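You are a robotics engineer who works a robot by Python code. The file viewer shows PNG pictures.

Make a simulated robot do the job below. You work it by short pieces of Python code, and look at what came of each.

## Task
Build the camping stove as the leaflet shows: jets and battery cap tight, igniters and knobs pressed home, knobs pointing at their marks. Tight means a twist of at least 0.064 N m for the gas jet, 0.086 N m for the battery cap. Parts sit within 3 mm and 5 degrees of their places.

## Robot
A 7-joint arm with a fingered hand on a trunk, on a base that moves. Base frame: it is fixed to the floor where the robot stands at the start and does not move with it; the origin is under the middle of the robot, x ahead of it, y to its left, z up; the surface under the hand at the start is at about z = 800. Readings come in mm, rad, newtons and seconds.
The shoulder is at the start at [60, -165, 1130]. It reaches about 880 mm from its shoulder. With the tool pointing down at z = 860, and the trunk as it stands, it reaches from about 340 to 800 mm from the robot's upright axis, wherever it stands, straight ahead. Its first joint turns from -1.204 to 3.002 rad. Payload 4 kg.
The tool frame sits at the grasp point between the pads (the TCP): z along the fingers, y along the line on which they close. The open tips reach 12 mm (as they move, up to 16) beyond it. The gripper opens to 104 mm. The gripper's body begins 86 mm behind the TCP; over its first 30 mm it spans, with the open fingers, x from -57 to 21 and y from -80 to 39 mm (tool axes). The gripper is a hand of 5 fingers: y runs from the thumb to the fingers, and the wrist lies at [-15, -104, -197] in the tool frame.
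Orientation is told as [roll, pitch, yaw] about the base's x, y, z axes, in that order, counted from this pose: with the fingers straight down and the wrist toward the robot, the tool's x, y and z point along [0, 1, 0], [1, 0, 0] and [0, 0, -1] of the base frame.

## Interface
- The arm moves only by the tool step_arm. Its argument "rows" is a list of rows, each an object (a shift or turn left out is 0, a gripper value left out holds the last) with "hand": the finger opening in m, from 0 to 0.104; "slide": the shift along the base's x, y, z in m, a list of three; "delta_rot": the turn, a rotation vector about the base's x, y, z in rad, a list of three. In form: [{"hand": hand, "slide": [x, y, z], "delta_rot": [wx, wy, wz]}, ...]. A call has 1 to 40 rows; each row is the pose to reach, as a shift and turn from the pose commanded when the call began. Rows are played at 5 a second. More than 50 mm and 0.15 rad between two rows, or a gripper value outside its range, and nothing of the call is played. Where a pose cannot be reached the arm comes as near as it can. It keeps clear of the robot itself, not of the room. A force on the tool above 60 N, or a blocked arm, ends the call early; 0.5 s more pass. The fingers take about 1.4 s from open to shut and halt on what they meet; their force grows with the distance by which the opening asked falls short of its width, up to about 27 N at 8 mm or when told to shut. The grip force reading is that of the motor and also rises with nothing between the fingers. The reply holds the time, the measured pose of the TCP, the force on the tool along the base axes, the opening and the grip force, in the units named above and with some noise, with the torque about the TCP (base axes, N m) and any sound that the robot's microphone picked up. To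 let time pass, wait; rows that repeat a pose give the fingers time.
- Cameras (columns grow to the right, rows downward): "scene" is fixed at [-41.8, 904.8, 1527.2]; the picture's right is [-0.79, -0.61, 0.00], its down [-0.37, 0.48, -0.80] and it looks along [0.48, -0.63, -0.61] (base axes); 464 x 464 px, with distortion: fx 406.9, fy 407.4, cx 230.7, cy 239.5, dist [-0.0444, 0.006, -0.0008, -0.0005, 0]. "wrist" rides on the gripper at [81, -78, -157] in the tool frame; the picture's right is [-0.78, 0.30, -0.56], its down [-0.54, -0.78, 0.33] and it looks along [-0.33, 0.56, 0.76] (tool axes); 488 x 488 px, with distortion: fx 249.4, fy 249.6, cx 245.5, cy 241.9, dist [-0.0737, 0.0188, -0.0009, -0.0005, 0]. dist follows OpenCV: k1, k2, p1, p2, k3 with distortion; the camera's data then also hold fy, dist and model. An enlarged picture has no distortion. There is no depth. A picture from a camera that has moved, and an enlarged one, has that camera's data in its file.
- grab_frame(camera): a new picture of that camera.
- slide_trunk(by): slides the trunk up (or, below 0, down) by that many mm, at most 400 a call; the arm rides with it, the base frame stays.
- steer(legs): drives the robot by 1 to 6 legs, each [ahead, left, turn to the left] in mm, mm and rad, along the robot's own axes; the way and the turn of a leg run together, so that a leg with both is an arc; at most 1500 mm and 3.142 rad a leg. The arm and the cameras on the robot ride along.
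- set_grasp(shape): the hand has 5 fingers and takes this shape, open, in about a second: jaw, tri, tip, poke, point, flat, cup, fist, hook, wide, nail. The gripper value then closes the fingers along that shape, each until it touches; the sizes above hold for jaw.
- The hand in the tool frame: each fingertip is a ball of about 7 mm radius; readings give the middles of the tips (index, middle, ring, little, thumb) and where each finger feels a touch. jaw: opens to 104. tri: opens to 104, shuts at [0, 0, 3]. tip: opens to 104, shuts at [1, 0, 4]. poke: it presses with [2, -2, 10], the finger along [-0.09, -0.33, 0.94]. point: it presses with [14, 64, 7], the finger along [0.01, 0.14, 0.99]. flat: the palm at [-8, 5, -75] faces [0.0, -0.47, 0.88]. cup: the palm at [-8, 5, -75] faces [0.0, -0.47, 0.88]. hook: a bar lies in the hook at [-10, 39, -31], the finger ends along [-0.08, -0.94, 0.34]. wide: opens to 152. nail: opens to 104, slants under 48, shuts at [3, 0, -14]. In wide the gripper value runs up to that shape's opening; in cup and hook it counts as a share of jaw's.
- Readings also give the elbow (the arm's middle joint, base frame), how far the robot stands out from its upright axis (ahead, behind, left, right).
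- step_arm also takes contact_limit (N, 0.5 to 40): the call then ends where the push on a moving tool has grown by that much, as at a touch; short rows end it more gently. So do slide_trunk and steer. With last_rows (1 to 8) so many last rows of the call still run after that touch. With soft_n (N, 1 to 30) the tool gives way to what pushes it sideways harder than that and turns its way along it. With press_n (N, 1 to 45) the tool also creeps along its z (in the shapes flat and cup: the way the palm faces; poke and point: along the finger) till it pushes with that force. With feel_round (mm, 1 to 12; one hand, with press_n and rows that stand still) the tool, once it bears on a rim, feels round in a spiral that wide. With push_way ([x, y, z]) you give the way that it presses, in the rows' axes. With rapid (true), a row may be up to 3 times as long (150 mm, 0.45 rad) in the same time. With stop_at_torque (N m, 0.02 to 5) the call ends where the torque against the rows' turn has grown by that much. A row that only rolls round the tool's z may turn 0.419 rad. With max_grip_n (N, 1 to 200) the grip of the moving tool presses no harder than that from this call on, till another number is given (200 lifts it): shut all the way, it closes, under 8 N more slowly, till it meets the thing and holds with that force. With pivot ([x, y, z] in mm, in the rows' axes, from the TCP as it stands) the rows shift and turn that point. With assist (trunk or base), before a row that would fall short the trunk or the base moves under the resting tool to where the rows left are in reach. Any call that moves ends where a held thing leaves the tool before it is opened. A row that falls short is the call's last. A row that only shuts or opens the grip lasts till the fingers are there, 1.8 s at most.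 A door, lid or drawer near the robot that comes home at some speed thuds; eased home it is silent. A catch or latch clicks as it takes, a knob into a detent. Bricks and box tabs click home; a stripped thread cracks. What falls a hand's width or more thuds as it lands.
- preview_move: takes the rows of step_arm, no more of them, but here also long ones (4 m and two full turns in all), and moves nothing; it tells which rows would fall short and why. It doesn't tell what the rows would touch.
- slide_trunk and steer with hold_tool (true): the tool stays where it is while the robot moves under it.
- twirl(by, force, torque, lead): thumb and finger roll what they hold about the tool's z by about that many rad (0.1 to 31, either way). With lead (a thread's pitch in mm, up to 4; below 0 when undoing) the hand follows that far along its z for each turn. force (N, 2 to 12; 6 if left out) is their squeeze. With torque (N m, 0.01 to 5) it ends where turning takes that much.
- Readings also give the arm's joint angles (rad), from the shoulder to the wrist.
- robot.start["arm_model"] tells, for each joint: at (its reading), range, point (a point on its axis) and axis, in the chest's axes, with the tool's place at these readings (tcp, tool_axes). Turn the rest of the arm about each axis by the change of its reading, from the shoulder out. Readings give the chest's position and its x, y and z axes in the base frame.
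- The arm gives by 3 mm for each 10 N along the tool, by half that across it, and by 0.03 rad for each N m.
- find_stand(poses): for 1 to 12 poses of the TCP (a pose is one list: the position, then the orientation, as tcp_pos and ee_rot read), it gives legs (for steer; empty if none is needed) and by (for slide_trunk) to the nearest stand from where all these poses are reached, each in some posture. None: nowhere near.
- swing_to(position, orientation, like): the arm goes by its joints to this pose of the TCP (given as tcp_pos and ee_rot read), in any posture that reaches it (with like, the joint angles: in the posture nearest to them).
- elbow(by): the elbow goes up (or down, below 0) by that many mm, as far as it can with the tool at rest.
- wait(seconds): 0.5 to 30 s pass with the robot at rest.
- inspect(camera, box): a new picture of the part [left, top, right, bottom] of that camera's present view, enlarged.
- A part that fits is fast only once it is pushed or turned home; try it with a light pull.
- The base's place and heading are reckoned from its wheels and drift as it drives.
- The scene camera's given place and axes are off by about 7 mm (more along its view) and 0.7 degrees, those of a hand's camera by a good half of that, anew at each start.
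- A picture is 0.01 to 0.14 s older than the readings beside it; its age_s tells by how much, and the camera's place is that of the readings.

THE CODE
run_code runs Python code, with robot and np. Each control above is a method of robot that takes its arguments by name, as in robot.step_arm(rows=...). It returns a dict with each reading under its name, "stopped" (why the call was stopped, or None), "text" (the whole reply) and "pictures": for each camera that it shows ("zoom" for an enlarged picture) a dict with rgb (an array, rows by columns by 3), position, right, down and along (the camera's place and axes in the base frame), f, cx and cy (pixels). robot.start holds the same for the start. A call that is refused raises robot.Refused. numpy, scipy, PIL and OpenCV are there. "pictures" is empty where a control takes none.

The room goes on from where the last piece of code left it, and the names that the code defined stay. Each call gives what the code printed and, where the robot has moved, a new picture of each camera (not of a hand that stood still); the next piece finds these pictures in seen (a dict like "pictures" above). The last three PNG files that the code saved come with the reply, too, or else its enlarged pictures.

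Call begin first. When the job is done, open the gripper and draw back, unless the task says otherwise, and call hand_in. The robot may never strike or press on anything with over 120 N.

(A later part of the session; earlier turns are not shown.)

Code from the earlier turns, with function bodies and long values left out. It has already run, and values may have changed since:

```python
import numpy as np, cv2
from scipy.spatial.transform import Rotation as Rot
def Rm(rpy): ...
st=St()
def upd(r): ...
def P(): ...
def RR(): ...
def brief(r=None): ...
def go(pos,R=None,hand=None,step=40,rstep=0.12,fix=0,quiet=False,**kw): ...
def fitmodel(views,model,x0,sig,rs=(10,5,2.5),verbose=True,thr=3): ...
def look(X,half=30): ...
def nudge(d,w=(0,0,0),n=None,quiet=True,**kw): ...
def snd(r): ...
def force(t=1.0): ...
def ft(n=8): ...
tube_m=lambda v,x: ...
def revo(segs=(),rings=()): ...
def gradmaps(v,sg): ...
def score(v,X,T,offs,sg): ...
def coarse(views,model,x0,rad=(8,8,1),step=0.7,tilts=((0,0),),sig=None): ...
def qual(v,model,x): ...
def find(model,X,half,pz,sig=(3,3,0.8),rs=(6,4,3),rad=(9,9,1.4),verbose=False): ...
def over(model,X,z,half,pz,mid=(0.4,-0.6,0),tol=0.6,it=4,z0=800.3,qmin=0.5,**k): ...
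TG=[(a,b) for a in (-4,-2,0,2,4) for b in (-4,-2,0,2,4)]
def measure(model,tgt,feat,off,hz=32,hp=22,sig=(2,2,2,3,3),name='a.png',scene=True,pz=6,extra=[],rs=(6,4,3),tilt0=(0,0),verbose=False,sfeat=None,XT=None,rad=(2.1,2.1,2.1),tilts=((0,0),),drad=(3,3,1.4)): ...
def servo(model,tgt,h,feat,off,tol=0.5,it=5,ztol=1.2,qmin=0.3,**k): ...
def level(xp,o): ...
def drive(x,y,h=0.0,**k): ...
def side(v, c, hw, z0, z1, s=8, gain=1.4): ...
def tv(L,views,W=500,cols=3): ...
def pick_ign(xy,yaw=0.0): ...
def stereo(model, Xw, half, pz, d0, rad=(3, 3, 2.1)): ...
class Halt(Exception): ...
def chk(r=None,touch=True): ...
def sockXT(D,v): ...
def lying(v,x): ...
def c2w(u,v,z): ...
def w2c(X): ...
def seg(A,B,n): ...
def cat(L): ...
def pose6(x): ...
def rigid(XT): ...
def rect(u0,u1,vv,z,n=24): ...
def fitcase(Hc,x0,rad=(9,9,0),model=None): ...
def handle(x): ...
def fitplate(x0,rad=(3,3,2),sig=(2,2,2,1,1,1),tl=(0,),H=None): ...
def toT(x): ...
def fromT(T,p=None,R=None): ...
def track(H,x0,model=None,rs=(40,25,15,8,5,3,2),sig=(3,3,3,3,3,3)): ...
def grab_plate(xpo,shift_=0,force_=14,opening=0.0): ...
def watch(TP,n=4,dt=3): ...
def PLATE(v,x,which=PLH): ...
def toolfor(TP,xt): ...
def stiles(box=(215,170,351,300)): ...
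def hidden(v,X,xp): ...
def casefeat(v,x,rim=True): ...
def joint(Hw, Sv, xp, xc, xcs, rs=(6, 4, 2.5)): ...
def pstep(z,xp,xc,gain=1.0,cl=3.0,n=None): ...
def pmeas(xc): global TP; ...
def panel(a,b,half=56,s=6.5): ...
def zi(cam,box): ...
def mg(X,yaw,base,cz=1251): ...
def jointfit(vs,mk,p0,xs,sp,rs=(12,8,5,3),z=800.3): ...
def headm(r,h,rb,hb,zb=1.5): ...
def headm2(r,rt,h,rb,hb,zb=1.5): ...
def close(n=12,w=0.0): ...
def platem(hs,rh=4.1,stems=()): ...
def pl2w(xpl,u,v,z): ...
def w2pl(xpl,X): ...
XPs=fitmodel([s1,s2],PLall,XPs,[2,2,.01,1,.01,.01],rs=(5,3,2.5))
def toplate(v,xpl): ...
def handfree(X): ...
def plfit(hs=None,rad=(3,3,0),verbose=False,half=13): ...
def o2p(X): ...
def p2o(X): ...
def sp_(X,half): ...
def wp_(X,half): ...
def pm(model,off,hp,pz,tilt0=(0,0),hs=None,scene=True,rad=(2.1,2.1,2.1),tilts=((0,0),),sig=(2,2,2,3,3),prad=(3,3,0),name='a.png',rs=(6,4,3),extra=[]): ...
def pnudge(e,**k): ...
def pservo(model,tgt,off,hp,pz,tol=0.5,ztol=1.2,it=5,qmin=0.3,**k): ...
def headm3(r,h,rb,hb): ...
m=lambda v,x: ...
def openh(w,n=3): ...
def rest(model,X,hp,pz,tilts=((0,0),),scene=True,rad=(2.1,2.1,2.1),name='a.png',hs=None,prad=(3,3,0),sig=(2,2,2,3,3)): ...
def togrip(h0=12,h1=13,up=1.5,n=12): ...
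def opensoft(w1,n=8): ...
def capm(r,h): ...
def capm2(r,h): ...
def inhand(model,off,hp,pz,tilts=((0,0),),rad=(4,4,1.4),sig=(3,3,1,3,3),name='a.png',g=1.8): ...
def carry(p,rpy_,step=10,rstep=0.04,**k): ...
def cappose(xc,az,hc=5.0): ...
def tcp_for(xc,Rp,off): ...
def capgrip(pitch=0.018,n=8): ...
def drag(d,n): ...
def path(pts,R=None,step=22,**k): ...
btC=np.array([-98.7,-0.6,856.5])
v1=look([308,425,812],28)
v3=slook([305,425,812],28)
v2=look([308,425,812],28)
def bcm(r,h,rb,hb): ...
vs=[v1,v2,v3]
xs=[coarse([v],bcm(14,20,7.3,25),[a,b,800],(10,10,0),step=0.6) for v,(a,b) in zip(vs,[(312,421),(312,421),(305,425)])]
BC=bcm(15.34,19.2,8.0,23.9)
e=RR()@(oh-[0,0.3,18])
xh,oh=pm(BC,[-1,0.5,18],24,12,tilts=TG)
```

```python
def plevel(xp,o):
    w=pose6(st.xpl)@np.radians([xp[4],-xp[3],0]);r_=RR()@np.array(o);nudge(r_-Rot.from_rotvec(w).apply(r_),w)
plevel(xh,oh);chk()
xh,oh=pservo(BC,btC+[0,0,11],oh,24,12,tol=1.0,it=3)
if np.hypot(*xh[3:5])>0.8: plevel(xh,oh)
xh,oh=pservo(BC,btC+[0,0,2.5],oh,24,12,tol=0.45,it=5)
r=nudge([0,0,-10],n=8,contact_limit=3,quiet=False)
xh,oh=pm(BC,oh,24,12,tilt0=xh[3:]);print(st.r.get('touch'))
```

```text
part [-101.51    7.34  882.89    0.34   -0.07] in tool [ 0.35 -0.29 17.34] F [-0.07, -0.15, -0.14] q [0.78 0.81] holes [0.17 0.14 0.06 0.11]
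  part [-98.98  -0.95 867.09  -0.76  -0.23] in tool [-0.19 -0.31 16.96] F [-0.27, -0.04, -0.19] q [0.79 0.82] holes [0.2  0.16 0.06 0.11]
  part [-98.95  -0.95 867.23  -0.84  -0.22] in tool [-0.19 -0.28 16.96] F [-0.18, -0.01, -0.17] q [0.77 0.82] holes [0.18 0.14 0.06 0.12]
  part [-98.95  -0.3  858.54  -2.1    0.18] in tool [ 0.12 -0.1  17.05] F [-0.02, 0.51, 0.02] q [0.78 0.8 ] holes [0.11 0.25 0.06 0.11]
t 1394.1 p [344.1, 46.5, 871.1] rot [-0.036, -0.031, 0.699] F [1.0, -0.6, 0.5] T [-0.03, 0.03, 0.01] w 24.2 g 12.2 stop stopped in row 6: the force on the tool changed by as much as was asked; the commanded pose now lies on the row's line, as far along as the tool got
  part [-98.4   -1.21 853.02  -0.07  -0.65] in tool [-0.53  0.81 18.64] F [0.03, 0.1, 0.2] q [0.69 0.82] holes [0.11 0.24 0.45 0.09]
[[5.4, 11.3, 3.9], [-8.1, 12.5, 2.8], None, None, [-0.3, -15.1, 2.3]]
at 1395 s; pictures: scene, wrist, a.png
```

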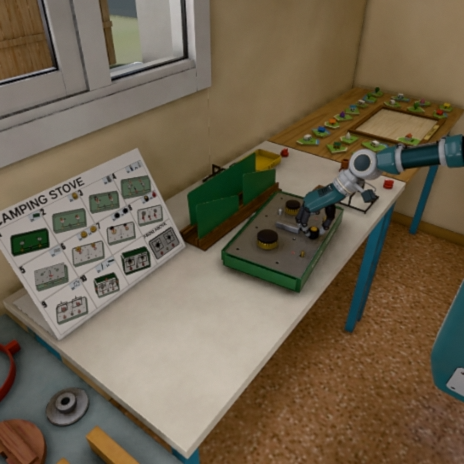

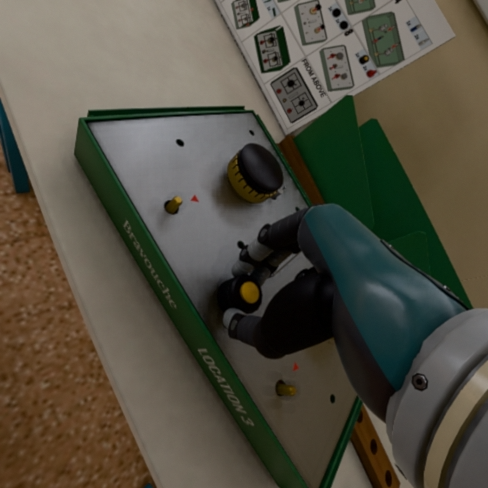

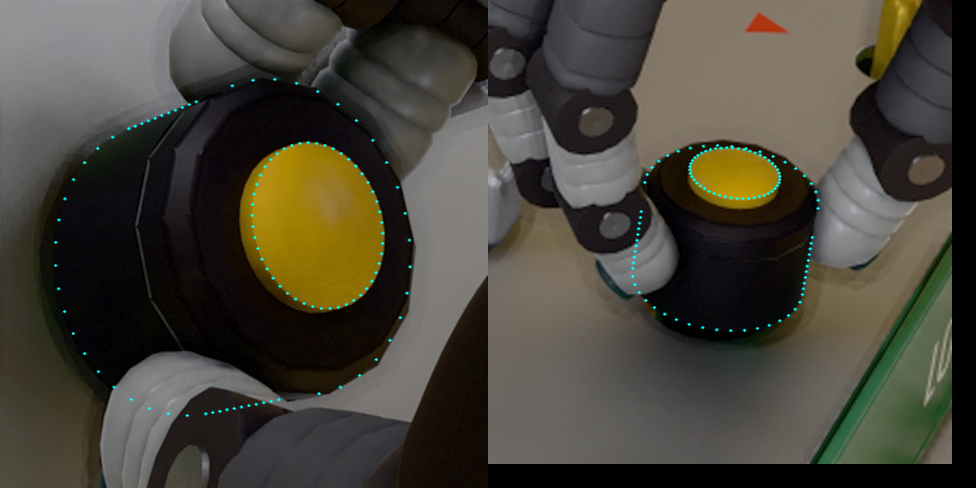

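```python
def screw(a,tq=0.09,pn=3,step=0.08):
    n=int(np.ceil(a/step));y0=st.r['ee_rot'][2]
    r=upd(robot.step_arm(rows=[{}]*2+[{'delta_rot':[0,0,-a*(i+1)/n]} for i in range(n)],press_n=pn,push_way=[0,0,-1],stop_at_torque=tq));snd(r)
    print('turned',round(y0-r['ee_rot'][2],3));brief();print(r.get('touch'))
screw(1.1)
print(ft(4))
xh,oh=pm(BC,oh,24,12,tilt0=(0,0));print(st.r['joint angles'])
```

```text
turned 1.1
t 1398.2 p [344.9, 44.7, 868.8] rot [-0.032, -0.041, -0.402] F [0.7, -1.3, 3.0] T [0.01, 0.0, -0.01] w 23.5 g 12.7 stop None
[[7.4, 12.6, 3.5], [-7.8, 12.2, 3.4], None, None, [0.0, -15.0, 1.6]]
(array([ 0.49, -0.76,  3.61]), array([-0.  , -0.  ,  0.01]))
  part [-98.34  -1.11 853.07  -0.54   0.5 ] in tool [-0.43  0.58 16.77] F [1.07, -0.58, 3.5] q [0.74 0.77] holes [0.12 0.13 0.08 0.07 0.03]
[0.663, 1.368, -1.131, 1.88, 0.529, -0.911, 1.306]
at 1401 s; pictures: scene, wrist, a.png
```

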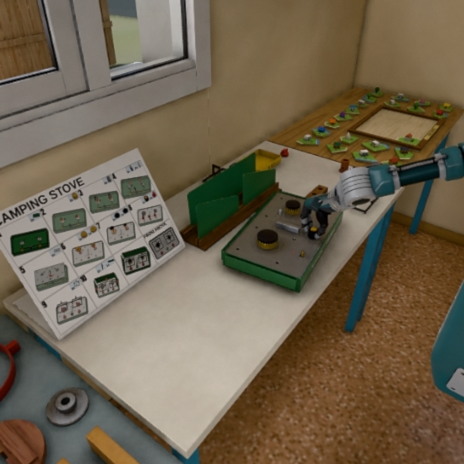

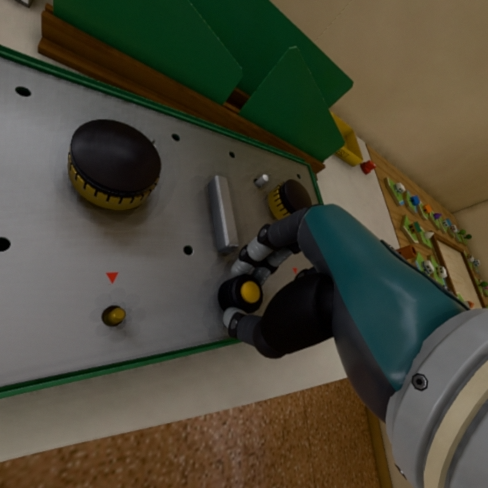

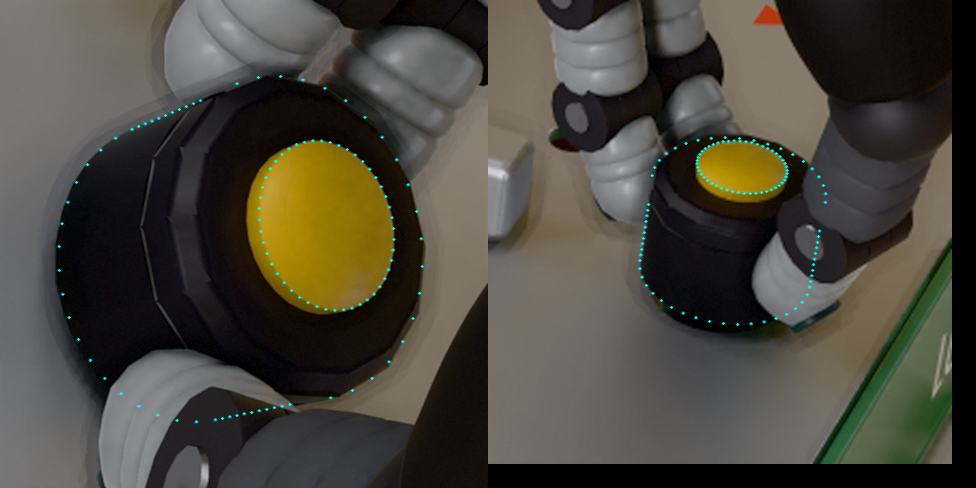

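```python
def regrip(yaw=1.5,zt=None,n=12):
    nudge([0,0,1.0]);opensoft(35,5);nudge([0,0,15],contact_limit=5);chk(touch=False)
    x=rest(BC,regrip.x,24,12,name='b.png');regrip.x=x
    c=p2o([-98.6,-0.8,x[2]]);go(c+[0,0,32],[0,0,yaw],rstep=0.14,hand=38,quiet=True)
    for i in range(3):
        upd(robot.wait(seconds=0.5));v=look(c+[0,0,12],24)
        y=coarse([v],BC,c,(3,3,0.7));y=fitmodel([v],BC,y,(3,3,.4),rs=(6,4,3),verbose=False);c=y
        e=y+[0,0,17.0 if i else 19]-(P()+RR()@np.array([0,-0.3,0]));print('  e',e,round(qual(v,BC,y),2))
        if i and np.linalg.norm(e[:2])<0.7 and abs(e[2])<1.2: break
        nudge(e,contact_limit=3);chk(touch=False)
    close(n);chk()
regrip.x=xh
regrip();print(force())
screw(1.85)
print(ft(4))
xh,oh=pm(BC,oh,24,12,tilt0=(0,0));print(st.r['joint angles'])
```

```text
t 1403.1 p [345.4, 46.6, 868.1] rot [-0.032, -0.036, -0.399] F [0.0, 0.0, 0.0] T [-0.03, 0.01, 0.02] w 34.4 g 0.1 stop None
  rest [-98.34  -1.52 852.8   -0.44   0.45] q [0.76, 0.83]
  e [ -1.49   2.24 -11.69] 0.94
  e [-1.04 -0.13 -0.74] 0.88
  e [-0.2   0.06  0.16] 0.89
t 1413.2 p [343.0, 45.7, 868.8] rot [-0.001, 0.0, 1.499] F [0.6, 0.3, 0.3] T [0.03, -0.01, 0.0] w 23.1 g 8.3 stop None
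   [[6.5, 11.6, 4.6], [-7.4, 13.1, 4.1], None, None, [-0.9, -16.1, 1.2]] [[8.8, 15.4, 3.8], [-8.0, 18.0, 3.9], [-25.7, -5.6, -64.9], [-36.0, -6.0, -69.7], [0.3, -20.6, 3.9]]
[1.41 0.54 0.22]
turned 1.85
t 1419.8 p [345.2, 45.6, 868.1] rot [-0.002, -0.008, -0.349] F [3.9, -0.2, 3.3] T [-0.02, -0.06, 0.04] w 19.5 g 12.5 stop None
[[7.0, 11.6, 4.1], [-8.0, 13.7, 4.0], None, None, [-0.7, -15.3, 2.0]]
(array([2.28, 0.25, 4.02]), array([-0.01, -0.04,  0.02]))
  part [-98.34  -1.51 852.37  -0.45   0.44] in tool [-1.22  1.11 16.84] F [2.12, 0.12, 3.41] q [0.73 0.81] holes [0.17 0.16 0.07 0.05 0.03]
[0.593, 1.374, -1.045, 1.85, 0.621, -0.845, 1.189]
at 1422 s; pictures: scene, wrist, b.png, a.png
```

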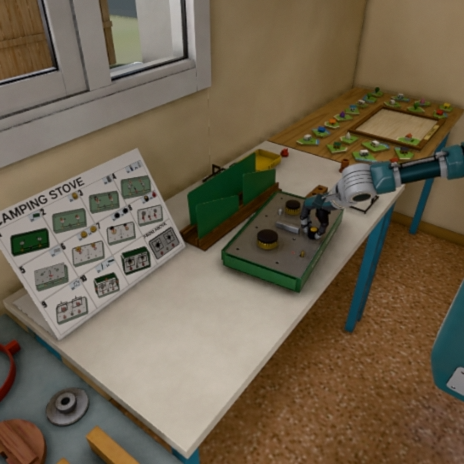

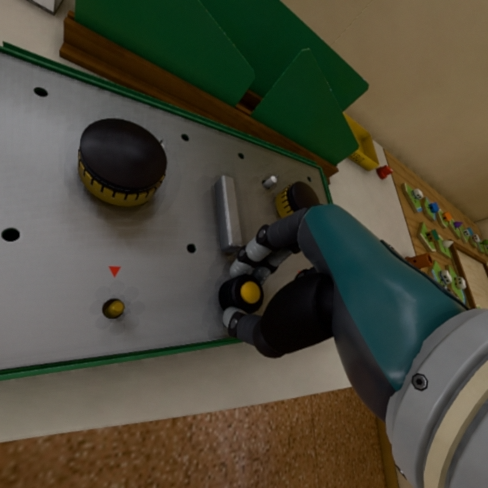

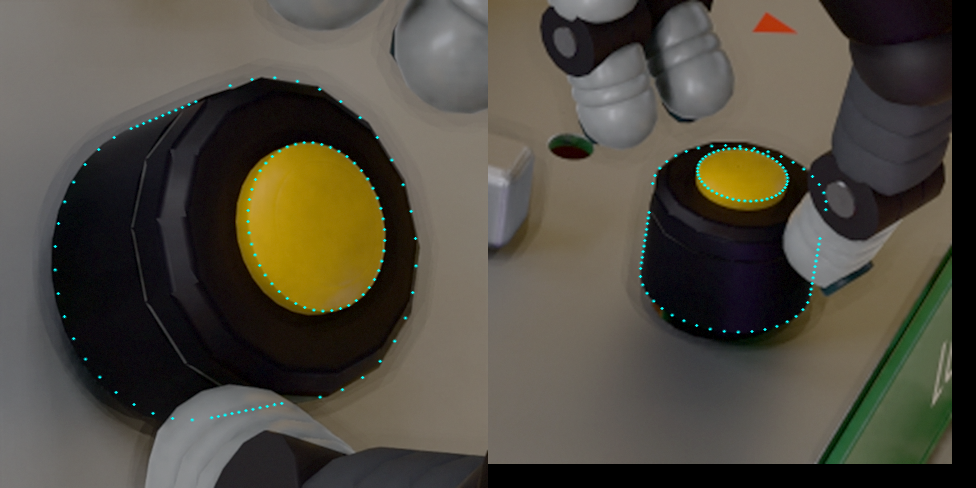

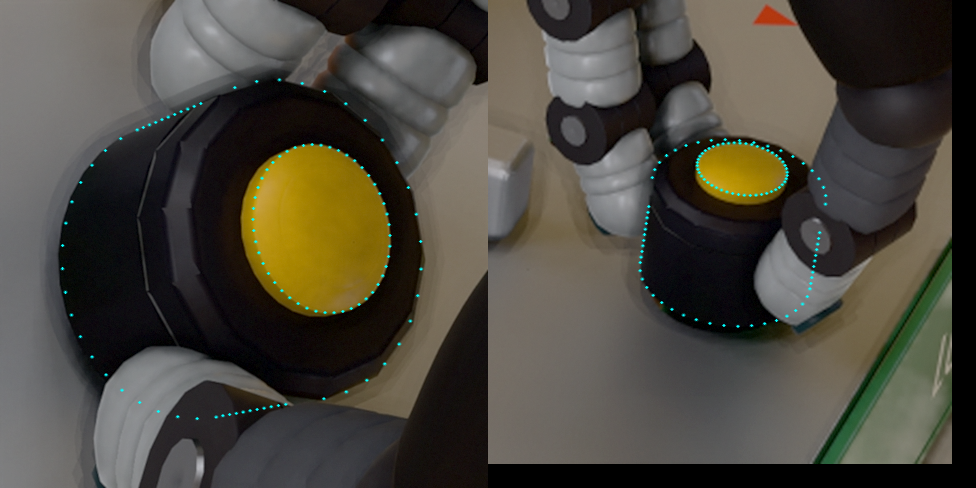

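```python
for cyc in range(2):
    regrip();print(force())
    screw(1.85)
    Fm,Tm=ft(4);print(Fm,Tm)
    xh,oh=pm(BC,oh,24,12,tilt0=(0,0),scene=st.r['ee_rot'][2]<0.9)
    if st.r['ee_rot'][2]>-0.3 or Tm[2]>0.05: break
```

```text
t 1424.8 p [343.7, 45.6, 867.1] rot [-0.006, 0.0, -0.349] F [0.3, 0.6, -0.2] T [-0.01, -0.02, -0.02] w 35.0 g 0.0 stop None
  rest [-98.31  -1.69 852.32  -0.56   0.7 ] q [0.74, 0.84]
  e [ -2.89   1.14 -10.9 ] 0.9
  e [ 0.93  0.41 -1.33] 0.91
  e [ 0.32 -0.65  0.42] 0.89
t 1435.1 p [343.1, 45.6, 871.2] rot [0.005, -0.004, 1.497] F [0.1, 1.5, -0.6] T [0.03, 0.01, 0.0] w 22.3 g 8.5 stop None
   [[6.7, 12.1, 2.9], [-6.4, 12.4, 3.8], None, None, [-1.1, -17.2, 1.6]] [[8.5, 15.5, 5.0], [-9.4, 18.2, 4.3], [-25.4, -7.3, -61.2], [-35.5, -8.0, -67.6], [0.0, -21.8, 2.5]]
[-0.97  0.75  0.28]
turned 1.852
t 1441.7 p [345.3, 45.4, 868.7] rot [0.0, -0.003, -0.355] F [4.2, 0.6, 3.1] T [-0.02, -0.07, 0.0] w 20.6 g 11.7 stop None
[[7.7, 11.9, 4.2], [-6.5, 13.8, 4.3], None, None, [-0.3, -15.8, 1.3]]
[ 2.86 -0.6   2.05] [-0.02 -0.08  0.01]
  part [-98.31  -1.51 851.93  -0.52   0.38] in tool [-0.72  0.89 17.77] F [3.7, -0.52, 2.37] q [0.72 0.76] holes [0.17 0.15 0.07 0.05 0.03]
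t 1446.9 p [344.6, 44.8, 867.7] rot [-0.003, 0.004, -0.351] F [-0.6, 0.4, -0.6] T [0.0, 0.01, 0.0] w 34.9 g 0.1 stop None
  rest [-98.34  -1.54 851.95  -0.49   0.52] q [0.75, 0.85]
  e [ -3.58   1.13 -10.07] 0.89
  e [ 0.47  0.47 -0.86] 0.89
t 1455.3 p [343.8, 45.4, 870.3] rot [0.007, -0.01, 1.498] F [0.6, -0.6, -0.1] T [0.02, -0.01, 0.03] w 22.1 g 8.5 stop None
   [[7.3, 12.6, 2.8], [-6.9, 14.4, 3.9], None, None, [1.2, -16.0, 1.7]] [[9.0, 16.8, 3.7], [-9.1, 18.0, 4.2], [-24.5, -6.9, -60.8], [-35.3, -6.5, -67.0], [-0.3, -20.9, 3.2]]
[0.87 0.51 0.11]
turned 1.848
t 1462.0 p [343.4, 44.5, 869.1] rot [0.01, -0.011, -0.35] F [4.0, 0.6, 3.2] T [-0.05, -0.07, 0.03] w 20.8 g 12.2 stop None
[[7.5, 12.8, 2.7], [-6.0, 14.2, 4.8], None, None, [0.7, -14.8, 2.0]]
[ 2.92 -0.33  2.87] [-0.05 -0.07  0.01]
  part [-98.29  -1.51 851.48  -0.56   0.36] in tool [-0.43  1.75 17.92] F [3.38, -0.23, 2.61] q [0.72 0.75] holes [0.39 0.19 0.14 0.07 0.05 0.03]
at 1465 s; pictures: scene, wrist, b.png, a.png
```

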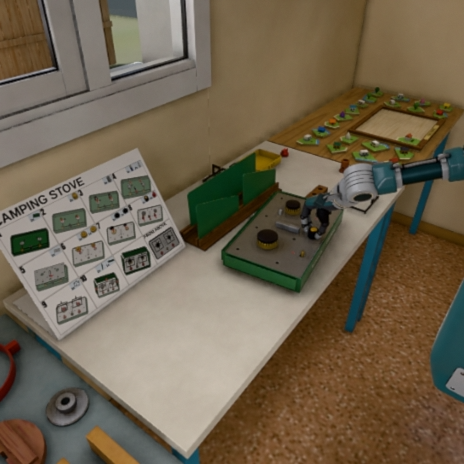

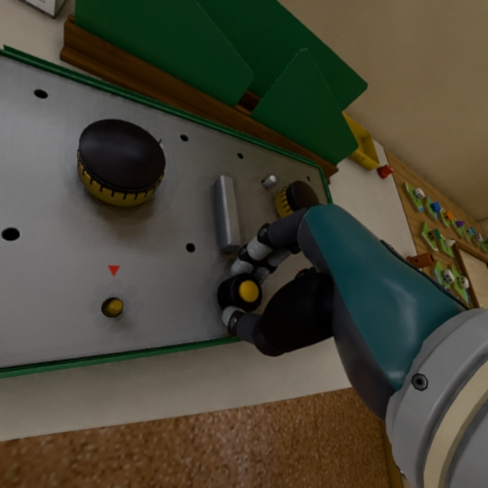

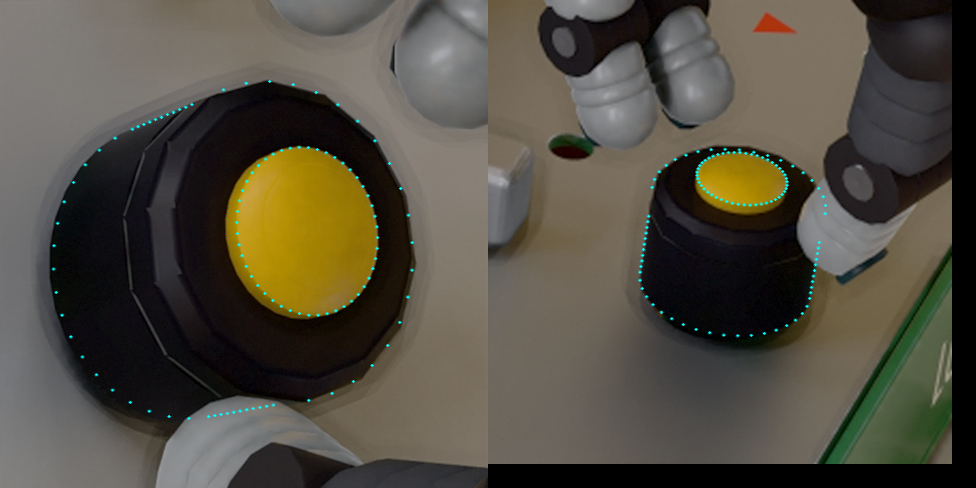

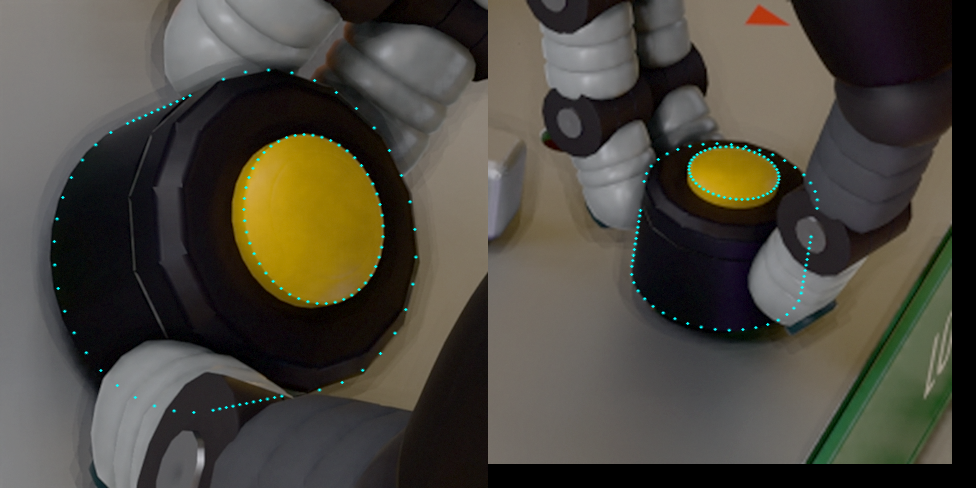

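```python
def screw(a,tq=0.09,pn=2,step=0.07,comp=0.7):
    n=int(np.ceil(a/step));y0=st.r['ee_rot'][2]
    r=upd(robot.step_arm(rows=[{}]*2+[{'delta_rot':[0,0,-a*(i+1)/n],'slide':[comp*a*(i+1)/n/1000,0,0]} for i in range(n)],press_n=pn,push_way=[0,0,-1],stop_at_torque=tq));snd(r)
    print('turned',round(y0-r['ee_rot'][2],3));brief();print(r.get('touch'))
for cyc in range(2):
    regrip();print(force())
    screw(1.85)
    Fm,Tm=ft(4);print(Fm,Tm)
    xh,oh=pm(BC,oh,24,12,tilt0=(0,0),scene=st.r['ee_rot'][2]<0.9)
    if st.r['ee_rot'][2]>-0.3 or Tm[2]>0.05: break
```

```text
t 1467.1 p [343.1, 43.8, 867.8] rot [0.008, -0.002, -0.349] F [-0.4, -0.1, -0.6] T [-0.03, -0.01, 0.04] w 35.5 g 0.1 stop None
  rest [-98.36  -1.44 851.55  -0.49   0.45] q [0.76, 0.83]
  e [ -1.81   1.04 -13.61] 0.88
  e [-0.07 -0.21 -0.84] 0.8
t 1475.7 p [344.2, 45.8, 867.9] rot [0.003, -0.006, 1.498] F [0.3, -0.2, -0.3] T [0.06, 0.0, -0.01] w 23.3 g 12.1 stop None
   [[5.5, 11.5, 3.3], [-6.1, 13.4, 2.7], None, None, [-0.3, -17.0, 1.3]] [[9.3, 16.2, 4.4], [-9.4, 17.0, 3.1], [-24.6, -6.8, -62.3], [-36.1, -7.4, -69.2], [-0.3, -22.3, 3.3]]
[ 0.19 -0.43  0.08]
turned 1.842
t 1482.9 p [345.1, 45.2, 867.4] rot [0.001, -0.001, -0.344] F [1.0, -1.8, 1.9] T [-0.04, -0.06, -0.01] w 24.0 g 11.7 stop None
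[[6.4, 13.2, 3.4], [-6.0, 13.8, 3.3], None, None, [-1.0, -16.2, 0.7]]
[ 1.65 -1.89  0.79] [-0.04 -0.05  0.01]
  part [-98.33  -1.34 851.13  -0.48   0.21] in tool [-1.17  1.1  17.  ] F [2.35, -1.64, 0.67] q [0.72 0.72] holes [0.17 0.15 0.07 0.04 0.03]
t 1488.0 p [344.9, 45.7, 866.1] rot [-0.001, 0.001, -0.35] F [-0.1, 1.6, -0.2] T [-0.01, 0.01, -0.02] w 35.5 g 0.2 stop None
  rest [-98.35  -1.52 851.08  -0.51   0.46] q [0.74, 0.78]
  e [ -0.12   2.24 -12.71] 0.84
  e [ 0.13  0.08 -1.96] 0.89
  e [-0.61 -1.02 -0.09] 0.89
t 1497.8 p [342.6, 44.8, 869.0] rot [-0.001, -0.005, 1.497] F [0.6, 0.1, -0.9] T [-0.01, -0.03, 0.04] w 23.8 g 8.3 stop None
   [[6.1, 13.1, 2.4], [-6.3, 13.7, 3.5], None, None, [-0.5, -15.2, 2.3]] [[8.9, 16.9, 4.0], [-9.5, 17.8, 4.2], [-25.3, -7.4, -60.2], [-35.8, -7.9, -66.4], [0.1, -20.8, 3.2]]
[-0.05  0.38  0.42]
turned 1.848
t 1505.1 p [345.4, 44.4, 866.6] rot [0.005, -0.002, -0.352] F [-1.2, 1.9, 1.4] T [-0.01, -0.06, 0.0] w 23.0 g 11.9 stop None
[[6.0, 13.3, 4.4], [-5.5, 12.5, 3.5], None, None, [0.7, -15.0, 2.4]]
[-0.53  1.11  1.59] [-0.   -0.03  0.02]
  part [-98.32  -1.49 850.66  -0.52   0.42] in tool [-0.94  1.19 16.95] F [-0.58, 1.38, 1.64] q [0.69 0.73] holes [0.16 0.16 0.07 0.05 0.03]
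at 1508 s; pictures: scene, wrist, b.png, a.png
```

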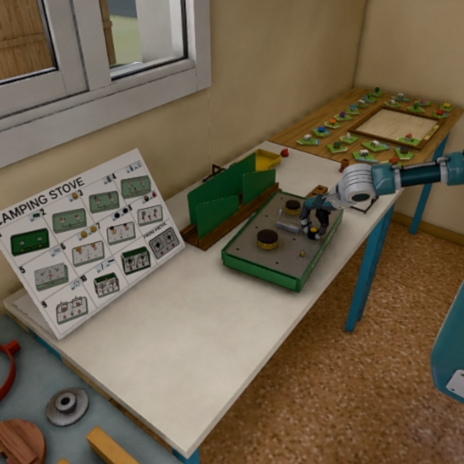

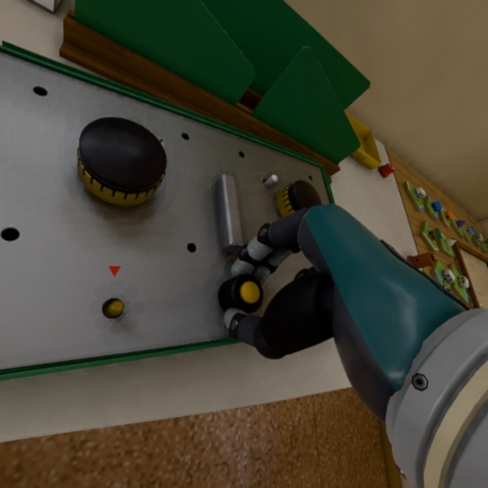

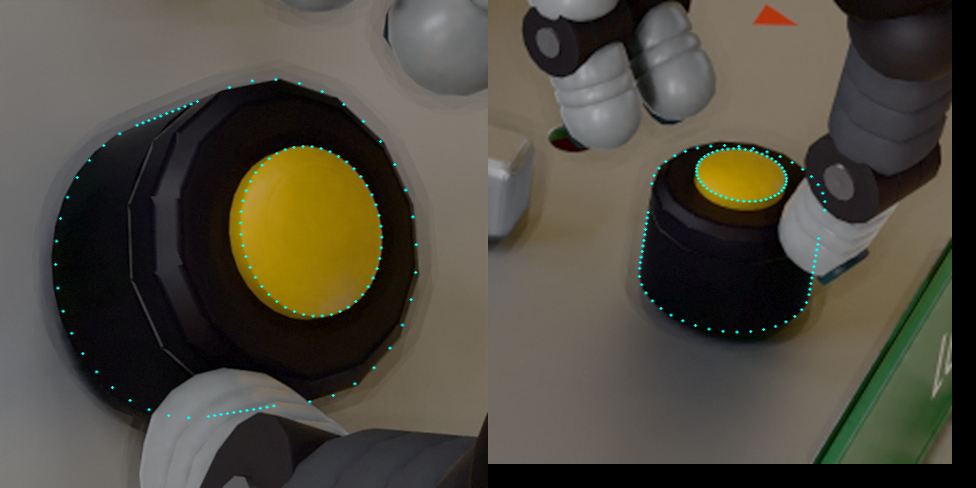

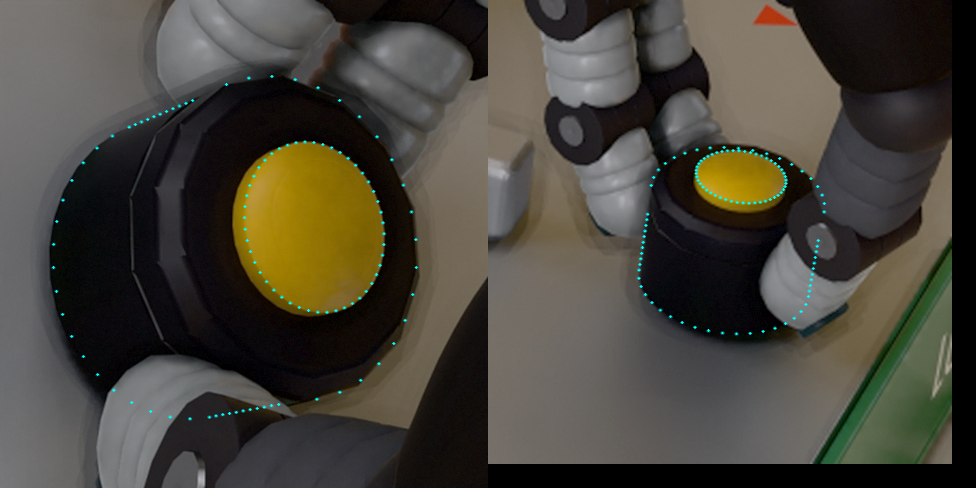

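```python
def stroke():
    regrip();print(force())
    for k in range(2):
        screw(0.92,tq=0.08,step=0.035)
        stp=st.r['stopped'];Fm,Tm=ft(4);print(Fm,Tm)
        if stp or Tm[2]>0.05: break
    return stp or Tm[2]>0.05
for cyc in range(2):
    done=stroke()
    xh,oh=pm(BC,oh,24,12,tilt0=(0,0),scene=st.r['ee_rot'][2]<0.9)
    if done: break
```

```text
t 1510.3 p [344.7, 45.0, 867.2] rot [0.005, 0.0, -0.35] F [-0.2, 0.2, 0.1] T [-0.01, -0.02, -0.03] w 35.5 g 0.1 stop None
  rest [-98.37  -1.53 850.64  -0.45   0.51] q [0.76, 0.82]
  e [ -1.17  -0.16 -12.03] 0.78
  e [-0.81 -0.02 -0.4 ] 0.82
  e [ 0.44 -0.46  0.74] 0.94
t 1519.8 p [343.2, 47.0, 867.9] rot [-0.008, -0.007, 1.497] F [0.7, 1.9, 0.5] T [-0.01, 0.01, 0.0] w 25.2 g 11.5 stop None
   [[5.7, 11.7, 2.9], [-6.9, 11.6, 3.2], None, None, [1.2, -16.4, 1.6]] [[8.4, 15.9, 3.3], [-9.2, 15.9, 3.8], [-25.9, -6.5, -59.9], [-36.2, -8.0, -67.1], [1.0, -22.1, 1.4]]
[0.88 1.34 0.17]
turned 0.916
t 1527.0 p [344.7, 47.1, 865.8] rot [-0.006, -0.005, 0.581] F [3.4, 1.1, 1.7] T [0.07, -0.09, 0.03] w 25.0 g 11.6 stop None
[[5.9, 11.8, 3.0], [-6.7, 13.0, 3.2], None, None, [-0.2, -16.4, 0.7]]
[3.5  1.19 1.75] [ 0.02 -0.04  0.03]
turned 0.922
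t 1535.3 p [345.6, 46.5, 866.4] rot [-0.008, -0.001, -0.343] F [4.1, 1.5, 1.4] T [-0.02, -0.07, -0.01] w 24.8 g 12.1 stop None
[[5.6, 13.6, 2.8], [-7.2, 13.4, 2.9], None, None, [-1.3, -15.5, 1.3]]
[4.23 0.76 0.94] [ 0.   -0.06  0.01]
  part [-98.33  -1.56 850.19  -0.57   0.46] in tool [-1.27  0.84 16.69] F [3.98, 0.6, 0.95] q [0.73 0.72] holes [0.41 0.17 0.13 0.07 0.05 0.03]
t 1540.7 p [345.3, 46.4, 866.7] rot [-0.008, 0.0, -0.345] F [-0.3, 0.2, -0.1] T [0.02, -0.03, 0.04] w 35.3 g 0.1 stop None
  rest [-98.34  -1.58 850.19  -0.59   0.55] q [0.77, 0.77]
  e [ -0.79   1.6  -11.47] 0.87
  e [ 0.99  0.21 -1.24] 0.88
  e [-0.66 -0.18 -0.04] 0.84
t 1550.5 p [343.4, 45.7, 868.0] rot [0.005, -0.006, 1.5] F [0.0, -0.1, 0.0] T [0.08, 0.04, -0.01] w 22.4 g 8.2 stop None
   [[5.9, 13.5, 3.5], [-5.9, 11.5, 2.7], None, None, [1.5, -16.6, 1.1]] [[9.3, 17.3, 4.8], [-8.5, 16.0, 3.7], [-24.7, -7.3, -62.0], [-36.0, -6.9, -66.4], [0.4, -22.0, 2.8]]
[ 0.25  0.14 -0.07]
turned 0.916
t 1557.7 p [345.1, 45.3, 865.8] rot [0.006, -0.002, 0.584] F [0.8, -1.6, 1.1] T [-0.02, 0.01, 0.02] w 22.6 g 12.0 stop None
[[6.5, 12.6, 3.1], [-6.5, 12.1, 2.4], None, None, [0.5, -16.4, 2.0]]
[ 0.58 -1.41  0.65] [ 0.02 -0.02  0.02]
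turned 0.922
t 1565.9 p [346.2, 45.4, 866.9] rot [0.004, 0.001, -0.338] F [0.4, -3.4, 0.2] T [0.01, 0.03, 0.03] w 21.5 g 12.1 stop None
[[6.2, 12.8, 4.0], [-7.1, 12.5, 3.9], None, None, [0.3, -15.6, 1.8]]
[-0.8  -3.63  1.52] [ 0.   -0.    0.03]
  part [-98.34  -1.6  849.7   -0.45   0.49] in tool [-1.37  0.96 16.86] F [-1.01, -4.11, 1.94] q [0.7  0.75] holes [0.37 0.2  0.13 0.07 0.03 0.03]
at 1568 s; pictures: scene, wrist, b.png, a.png
```

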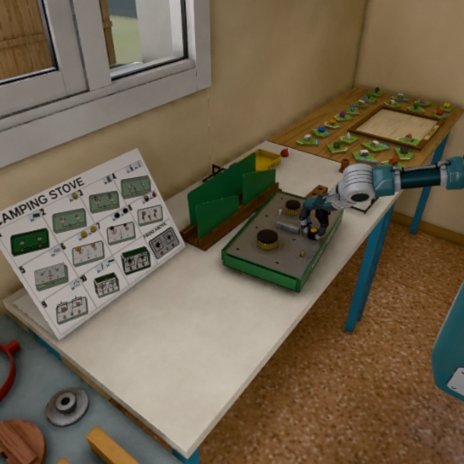

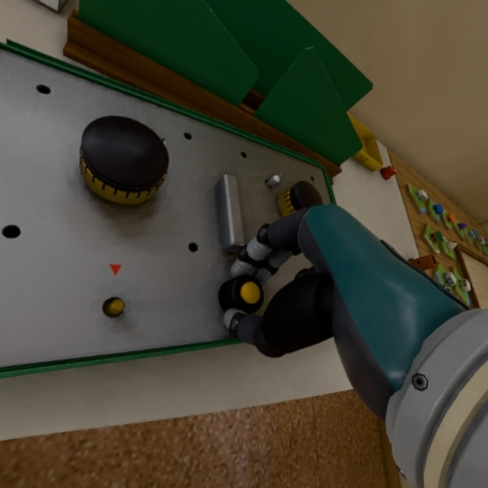

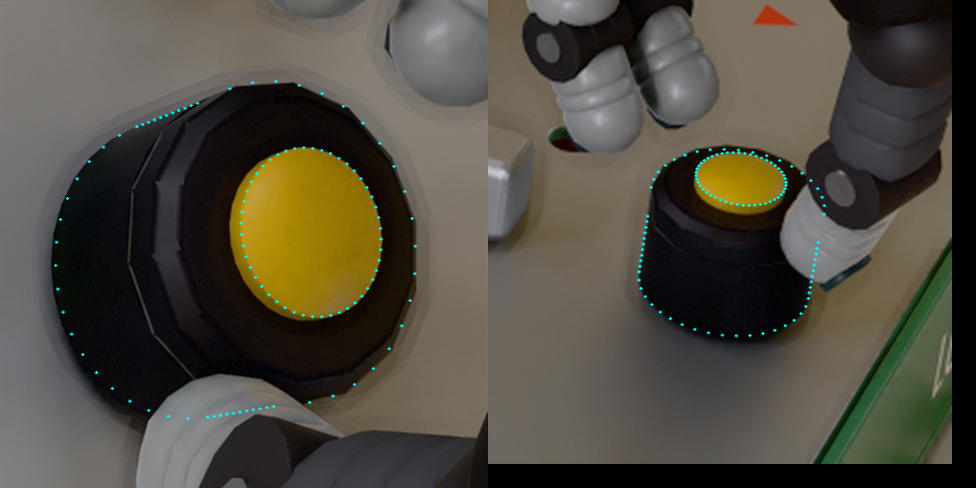

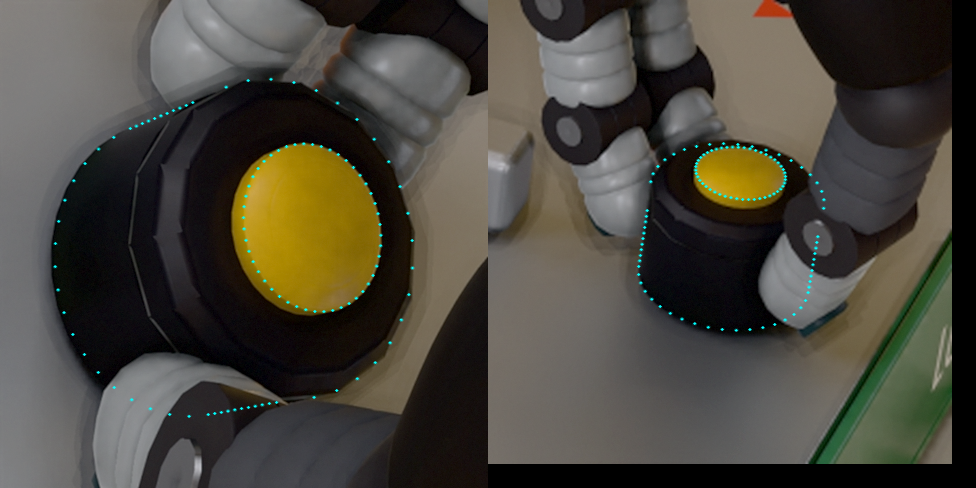

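```python
done=stroke()
xh,oh=pm(BC,oh,24,12,tilt0=(0,0),scene=st.r['ee_rot'][2]<0.9);print(done)
```

```text
t 1571.0 p [346.8, 45.9, 865.8] rot [0.002, 0.001, -0.339] F [-0.3, 0.4, -0.1] T [0.0, 0.01, -0.03] w 34.8 g 0.2 stop None
  rest [-98.38  -1.48 849.76  -0.49   0.45] q [0.75, 0.8]
  e [ -1.53   1.14 -11.49] 0.84
  e [-0.58  0.25 -1.54] 0.89
  e [-0.15  0.71 -0.74] 0.88
t 1581.5 p [344.0, 47.0, 866.0] rot [0.004, -0.004, 1.503] F [0.1, 2.1, -0.5] T [0.03, 0.0, 0.03] w 23.5 g 8.6 stop None
   [[6.9, 12.5, 4.0], [-6.5, 12.1, 3.0], None, None, [0.2, -17.4, 2.7]] [[8.1, 15.7, 3.9], [-9.1, 15.9, 4.2], [-25.5, -6.3, -63.0], [-35.4, -7.8, -68.3], [0.2, -22.7, 3.0]]
[0.12 1.18 0.11]
turned 0.92
t 1588.7 p [345.3, 46.4, 866.6] rot [0.002, -0.004, 0.583] F [1.7, -0.1, 2.2] T [0.01, -0.03, 0.0] w 21.8 g 12.6 stop None
[[6.2, 11.6, 4.1], [-6.8, 11.9, 4.0], None, None, [0.2, -15.6, 2.1]]
[ 1.9  -1.19  2.26] [-0.01 -0.03  0.  ]
turned 0.924
t 1596.9 p [345.4, 44.7, 864.4] rot [0.001, -0.005, -0.339] F [2.6, -2.5, 1.1] T [-0.03, -0.05, 0.05] w 21.9 g 12.0 stop None
[[6.1, 12.6, 4.1], [-7.7, 13.5, 4.5], None, None, [-0.2, -15.9, 1.8]]
[ 2.32 -1.74  1.9 ] [-0.01 -0.05  0.03]
  part [-98.34  -1.43 849.32  -0.47   0.31] in tool [-1.41  0.43 16.77] F [2.35, -2.42, 2.1] q [0.73 0.76] holes [0.17 0.13 0.07 0.03 0.03]
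False
at 1599 s; pictures: scene, wrist, b.png, a.png
```

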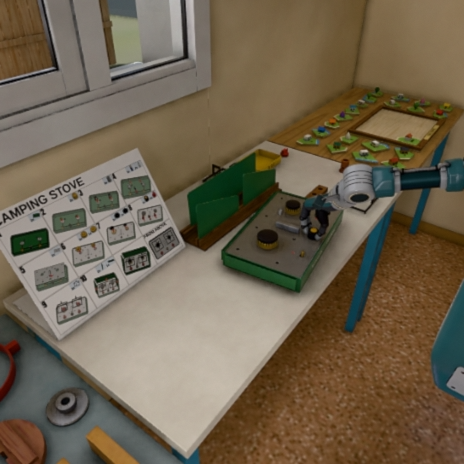

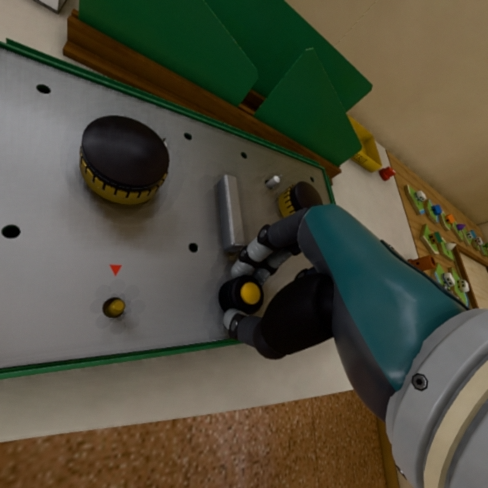

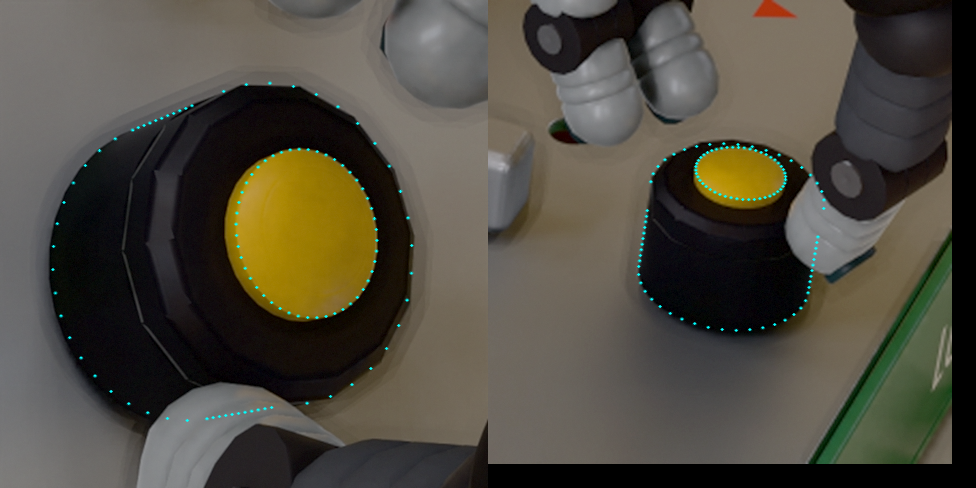

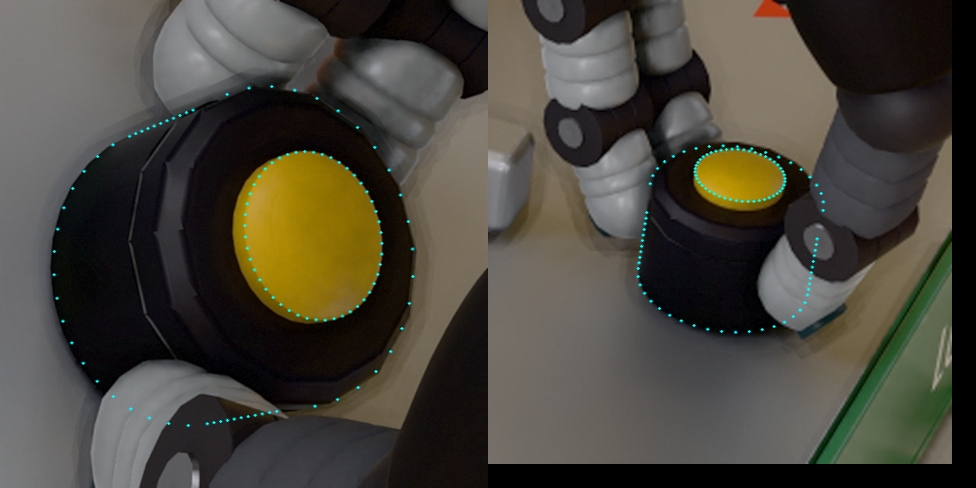

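```python
done=stroke()
xh,oh=pm(BC,oh,24,12,tilt0=(0,0),scene=st.r['ee_rot'][2]<0.9);print(done)
```

```text
t 1602.3 p [345.0, 44.8, 864.9] rot [0.0, -0.004, -0.337] F [-0.2, -0.5, 0.5] T [0.03, -0.02, 0.01] w 35.7 g 0.1 stop None
  rest [-98.34  -1.49 849.32  -0.58   0.46] q [0.78, 0.8]
  e [ -3.86   1.4  -11.42] 0.92
  e [ 0.68  1.01 -3.3 ] 0.91
  e [-0.08 -0.2   0.93] 0.91
t 1612.1 p [343.4, 44.9, 866.2] rot [0.001, 0.004, 1.497] F [0.4, 0.0, 0.4] T [0.04, -0.04, -0.03] w 22.4 g 12.4 stop None
   [[6.3, 13.3, 4.3], [-6.9, 12.8, 2.9], None, None, [1.4, -16.3, 2.9]] [[8.7, 16.8, 4.3], [-8.8, 16.4, 4.6], [-23.2, -7.3, -64.4], [-36.1, -8.0, -69.2], [-0.1, -21.0, 3.2]]
[ 0.68 -0.53  0.02]
turned 0.917
t 1619.2 p [343.4, 46.0, 864.8] rot [0.002, -0.001, 0.58] F [1.4, 0.3, 2.0] T [0.0, -0.02, 0.0] w 22.5 g 12.1 stop None
[[6.0, 13.2, 3.9], [-6.8, 12.9, 3.9], None, None, [1.3, -15.7, 1.7]]
[2.67 0.04 1.94] [ 0.01 -0.03  0.01]
turned 0.924
t 1627.4 p [345.2, 45.1, 863.9] rot [-0.002, 0.006, -0.342] F [2.0, -2.6, 2.3] T [-0.04, -0.05, -0.01] w 22.4 g 12.0 stop None
[[6.2, 13.2, 4.2], [-7.2, 13.1, 4.2], None, None, [1.1, -15.8, 2.3]]
[ 1.28 -2.32  2.38] [-0.03 -0.05  0.03]
  part [-98.64  -0.48 849.4   -0.18  -0.16] in tool [-0.57  0.8  16.12] F [1.82, -2.08, 2.32] q [0.82 0.79] holes [0.36 0.15 0.12 0.08 0.05 0.03]
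False
at 1630 s; pictures: scene, wrist, b.png, a.png
```

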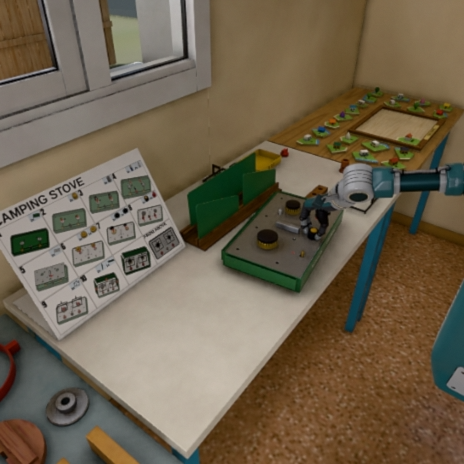

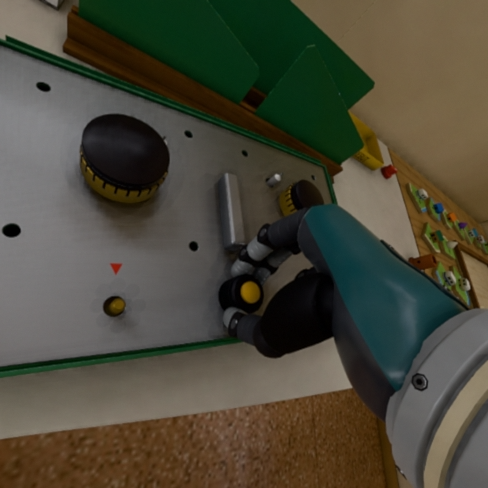

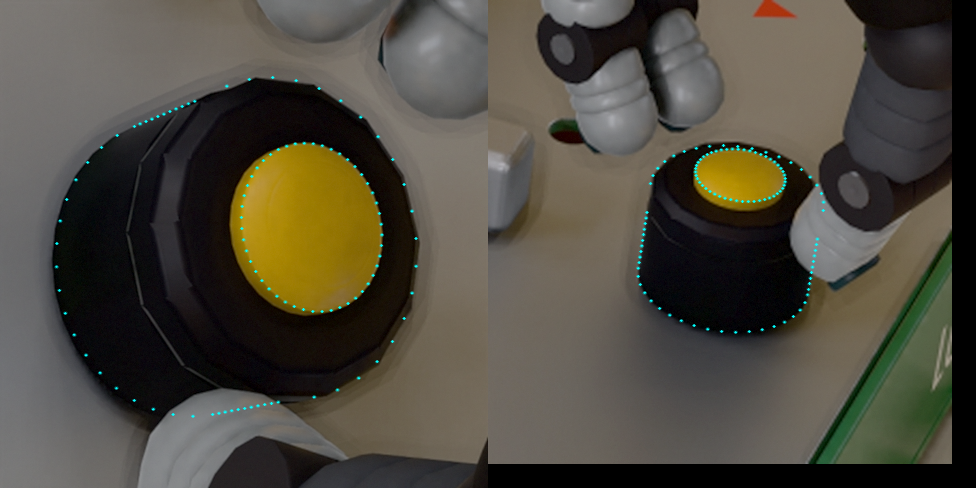

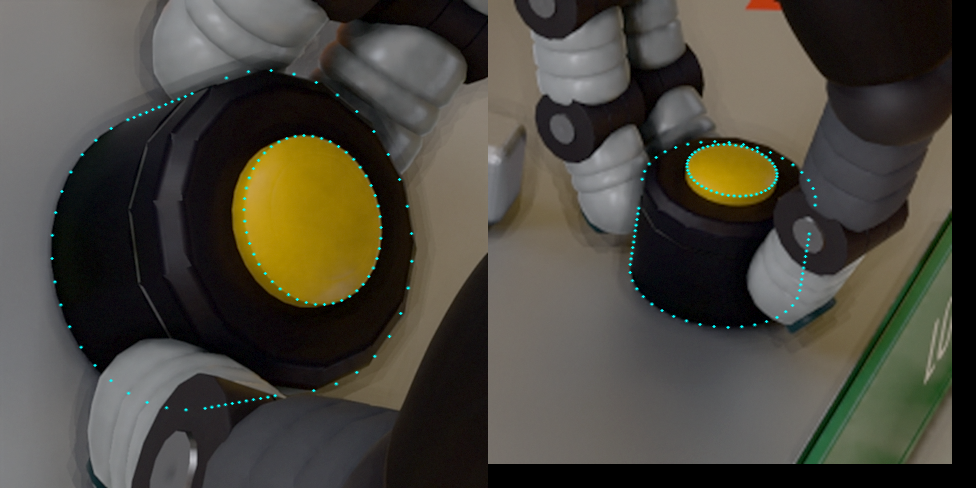

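```python
regrip.x=xh
done=stroke()
xh,oh=pm(BC,oh,24,12,tilt0=(0,0),scene=st.r['ee_rot'][2]<0.9);print(done)
```

```text
t 1632.3 p [344.3, 46.6, 864.7] rot [-0.002, 0.009, -0.34] F [-0.5, 1.0, 0.1] T [-0.01, 0.0, 0.03] w 36.4 g 0.1 stop None
  rest [-98.44  -1.39 848.9   -0.47   0.3 ] q [0.78, 0.85]
  e [ -1.86   1.24 -11.99] 0.92
  e [-0.76  0.65 -1.38] 0.9
  e [0.74 0.15 0.19] 0.92
t 1642.2 p [343.1, 44.6, 866.4] rot [0.0, -0.007, 1.501] F [0.5, 0.1, 0.0] T [0.01, 0.04, 0.01] w 26.5 g 8.5 stop None
   [[6.9, 13.1, 4.5], [-6.6, 13.4, 2.8], None, None, [-0.5, -16.2, 2.1]] [[9.2, 17.8, 4.2], [-8.3, 17.8, 3.8], [-23.7, -6.9, -58.8], [-35.2, -7.8, -64.9], [0.6, -21.7, 2.1]]
[-0.69  0.21 -0.11]
turned 0.921
t 1649.5 p [344.6, 45.5, 865.0] rot [0.004, -0.009, 0.58] F [-0.7, 1.0, 1.4] T [0.03, -0.08, -0.01] w 25.0 g 11.0 stop None
[[5.6, 13.9, 4.2], [-7.3, 13.0, 3.1], None, None, [0.3, -16.2, 0.5]]
[-1.08  0.72  1.3 ] [ 0.04 -0.   -0.01]
turned 0.762
t 1660.3 p [344.7, 45.0, 864.5] rot [0.006, -0.008, -0.182] F [0.0, -1.2, -0.1] T [-0.02, -0.04, 0.07] w 25.2 g 11.9 stop stopped in row 26: the torque grew by the amount asked; the commanded pose is now the measured one
[[7.1, 14.3, 3.5], [-5.8, 12.9, 2.7], None, None, [1.5, -15.8, 1.2]]
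[-0.8  -0.68  0.1 ] [ 0.03 -0.06  0.07]
  part [-98.81  -0.28 849.22   0.01  -0.14] in tool [ 0.07  0.5  16.05] F [-0.89, -0.65, -0.24] q [0.81 0.82] holes [0.27 0.14 0.1  0.05 0.05]
stopped in row 26: the torque grew by the amount asked; the commanded pose is now the measured one
at 1663 s; pictures: scene, wrist, b.png, a.png
```

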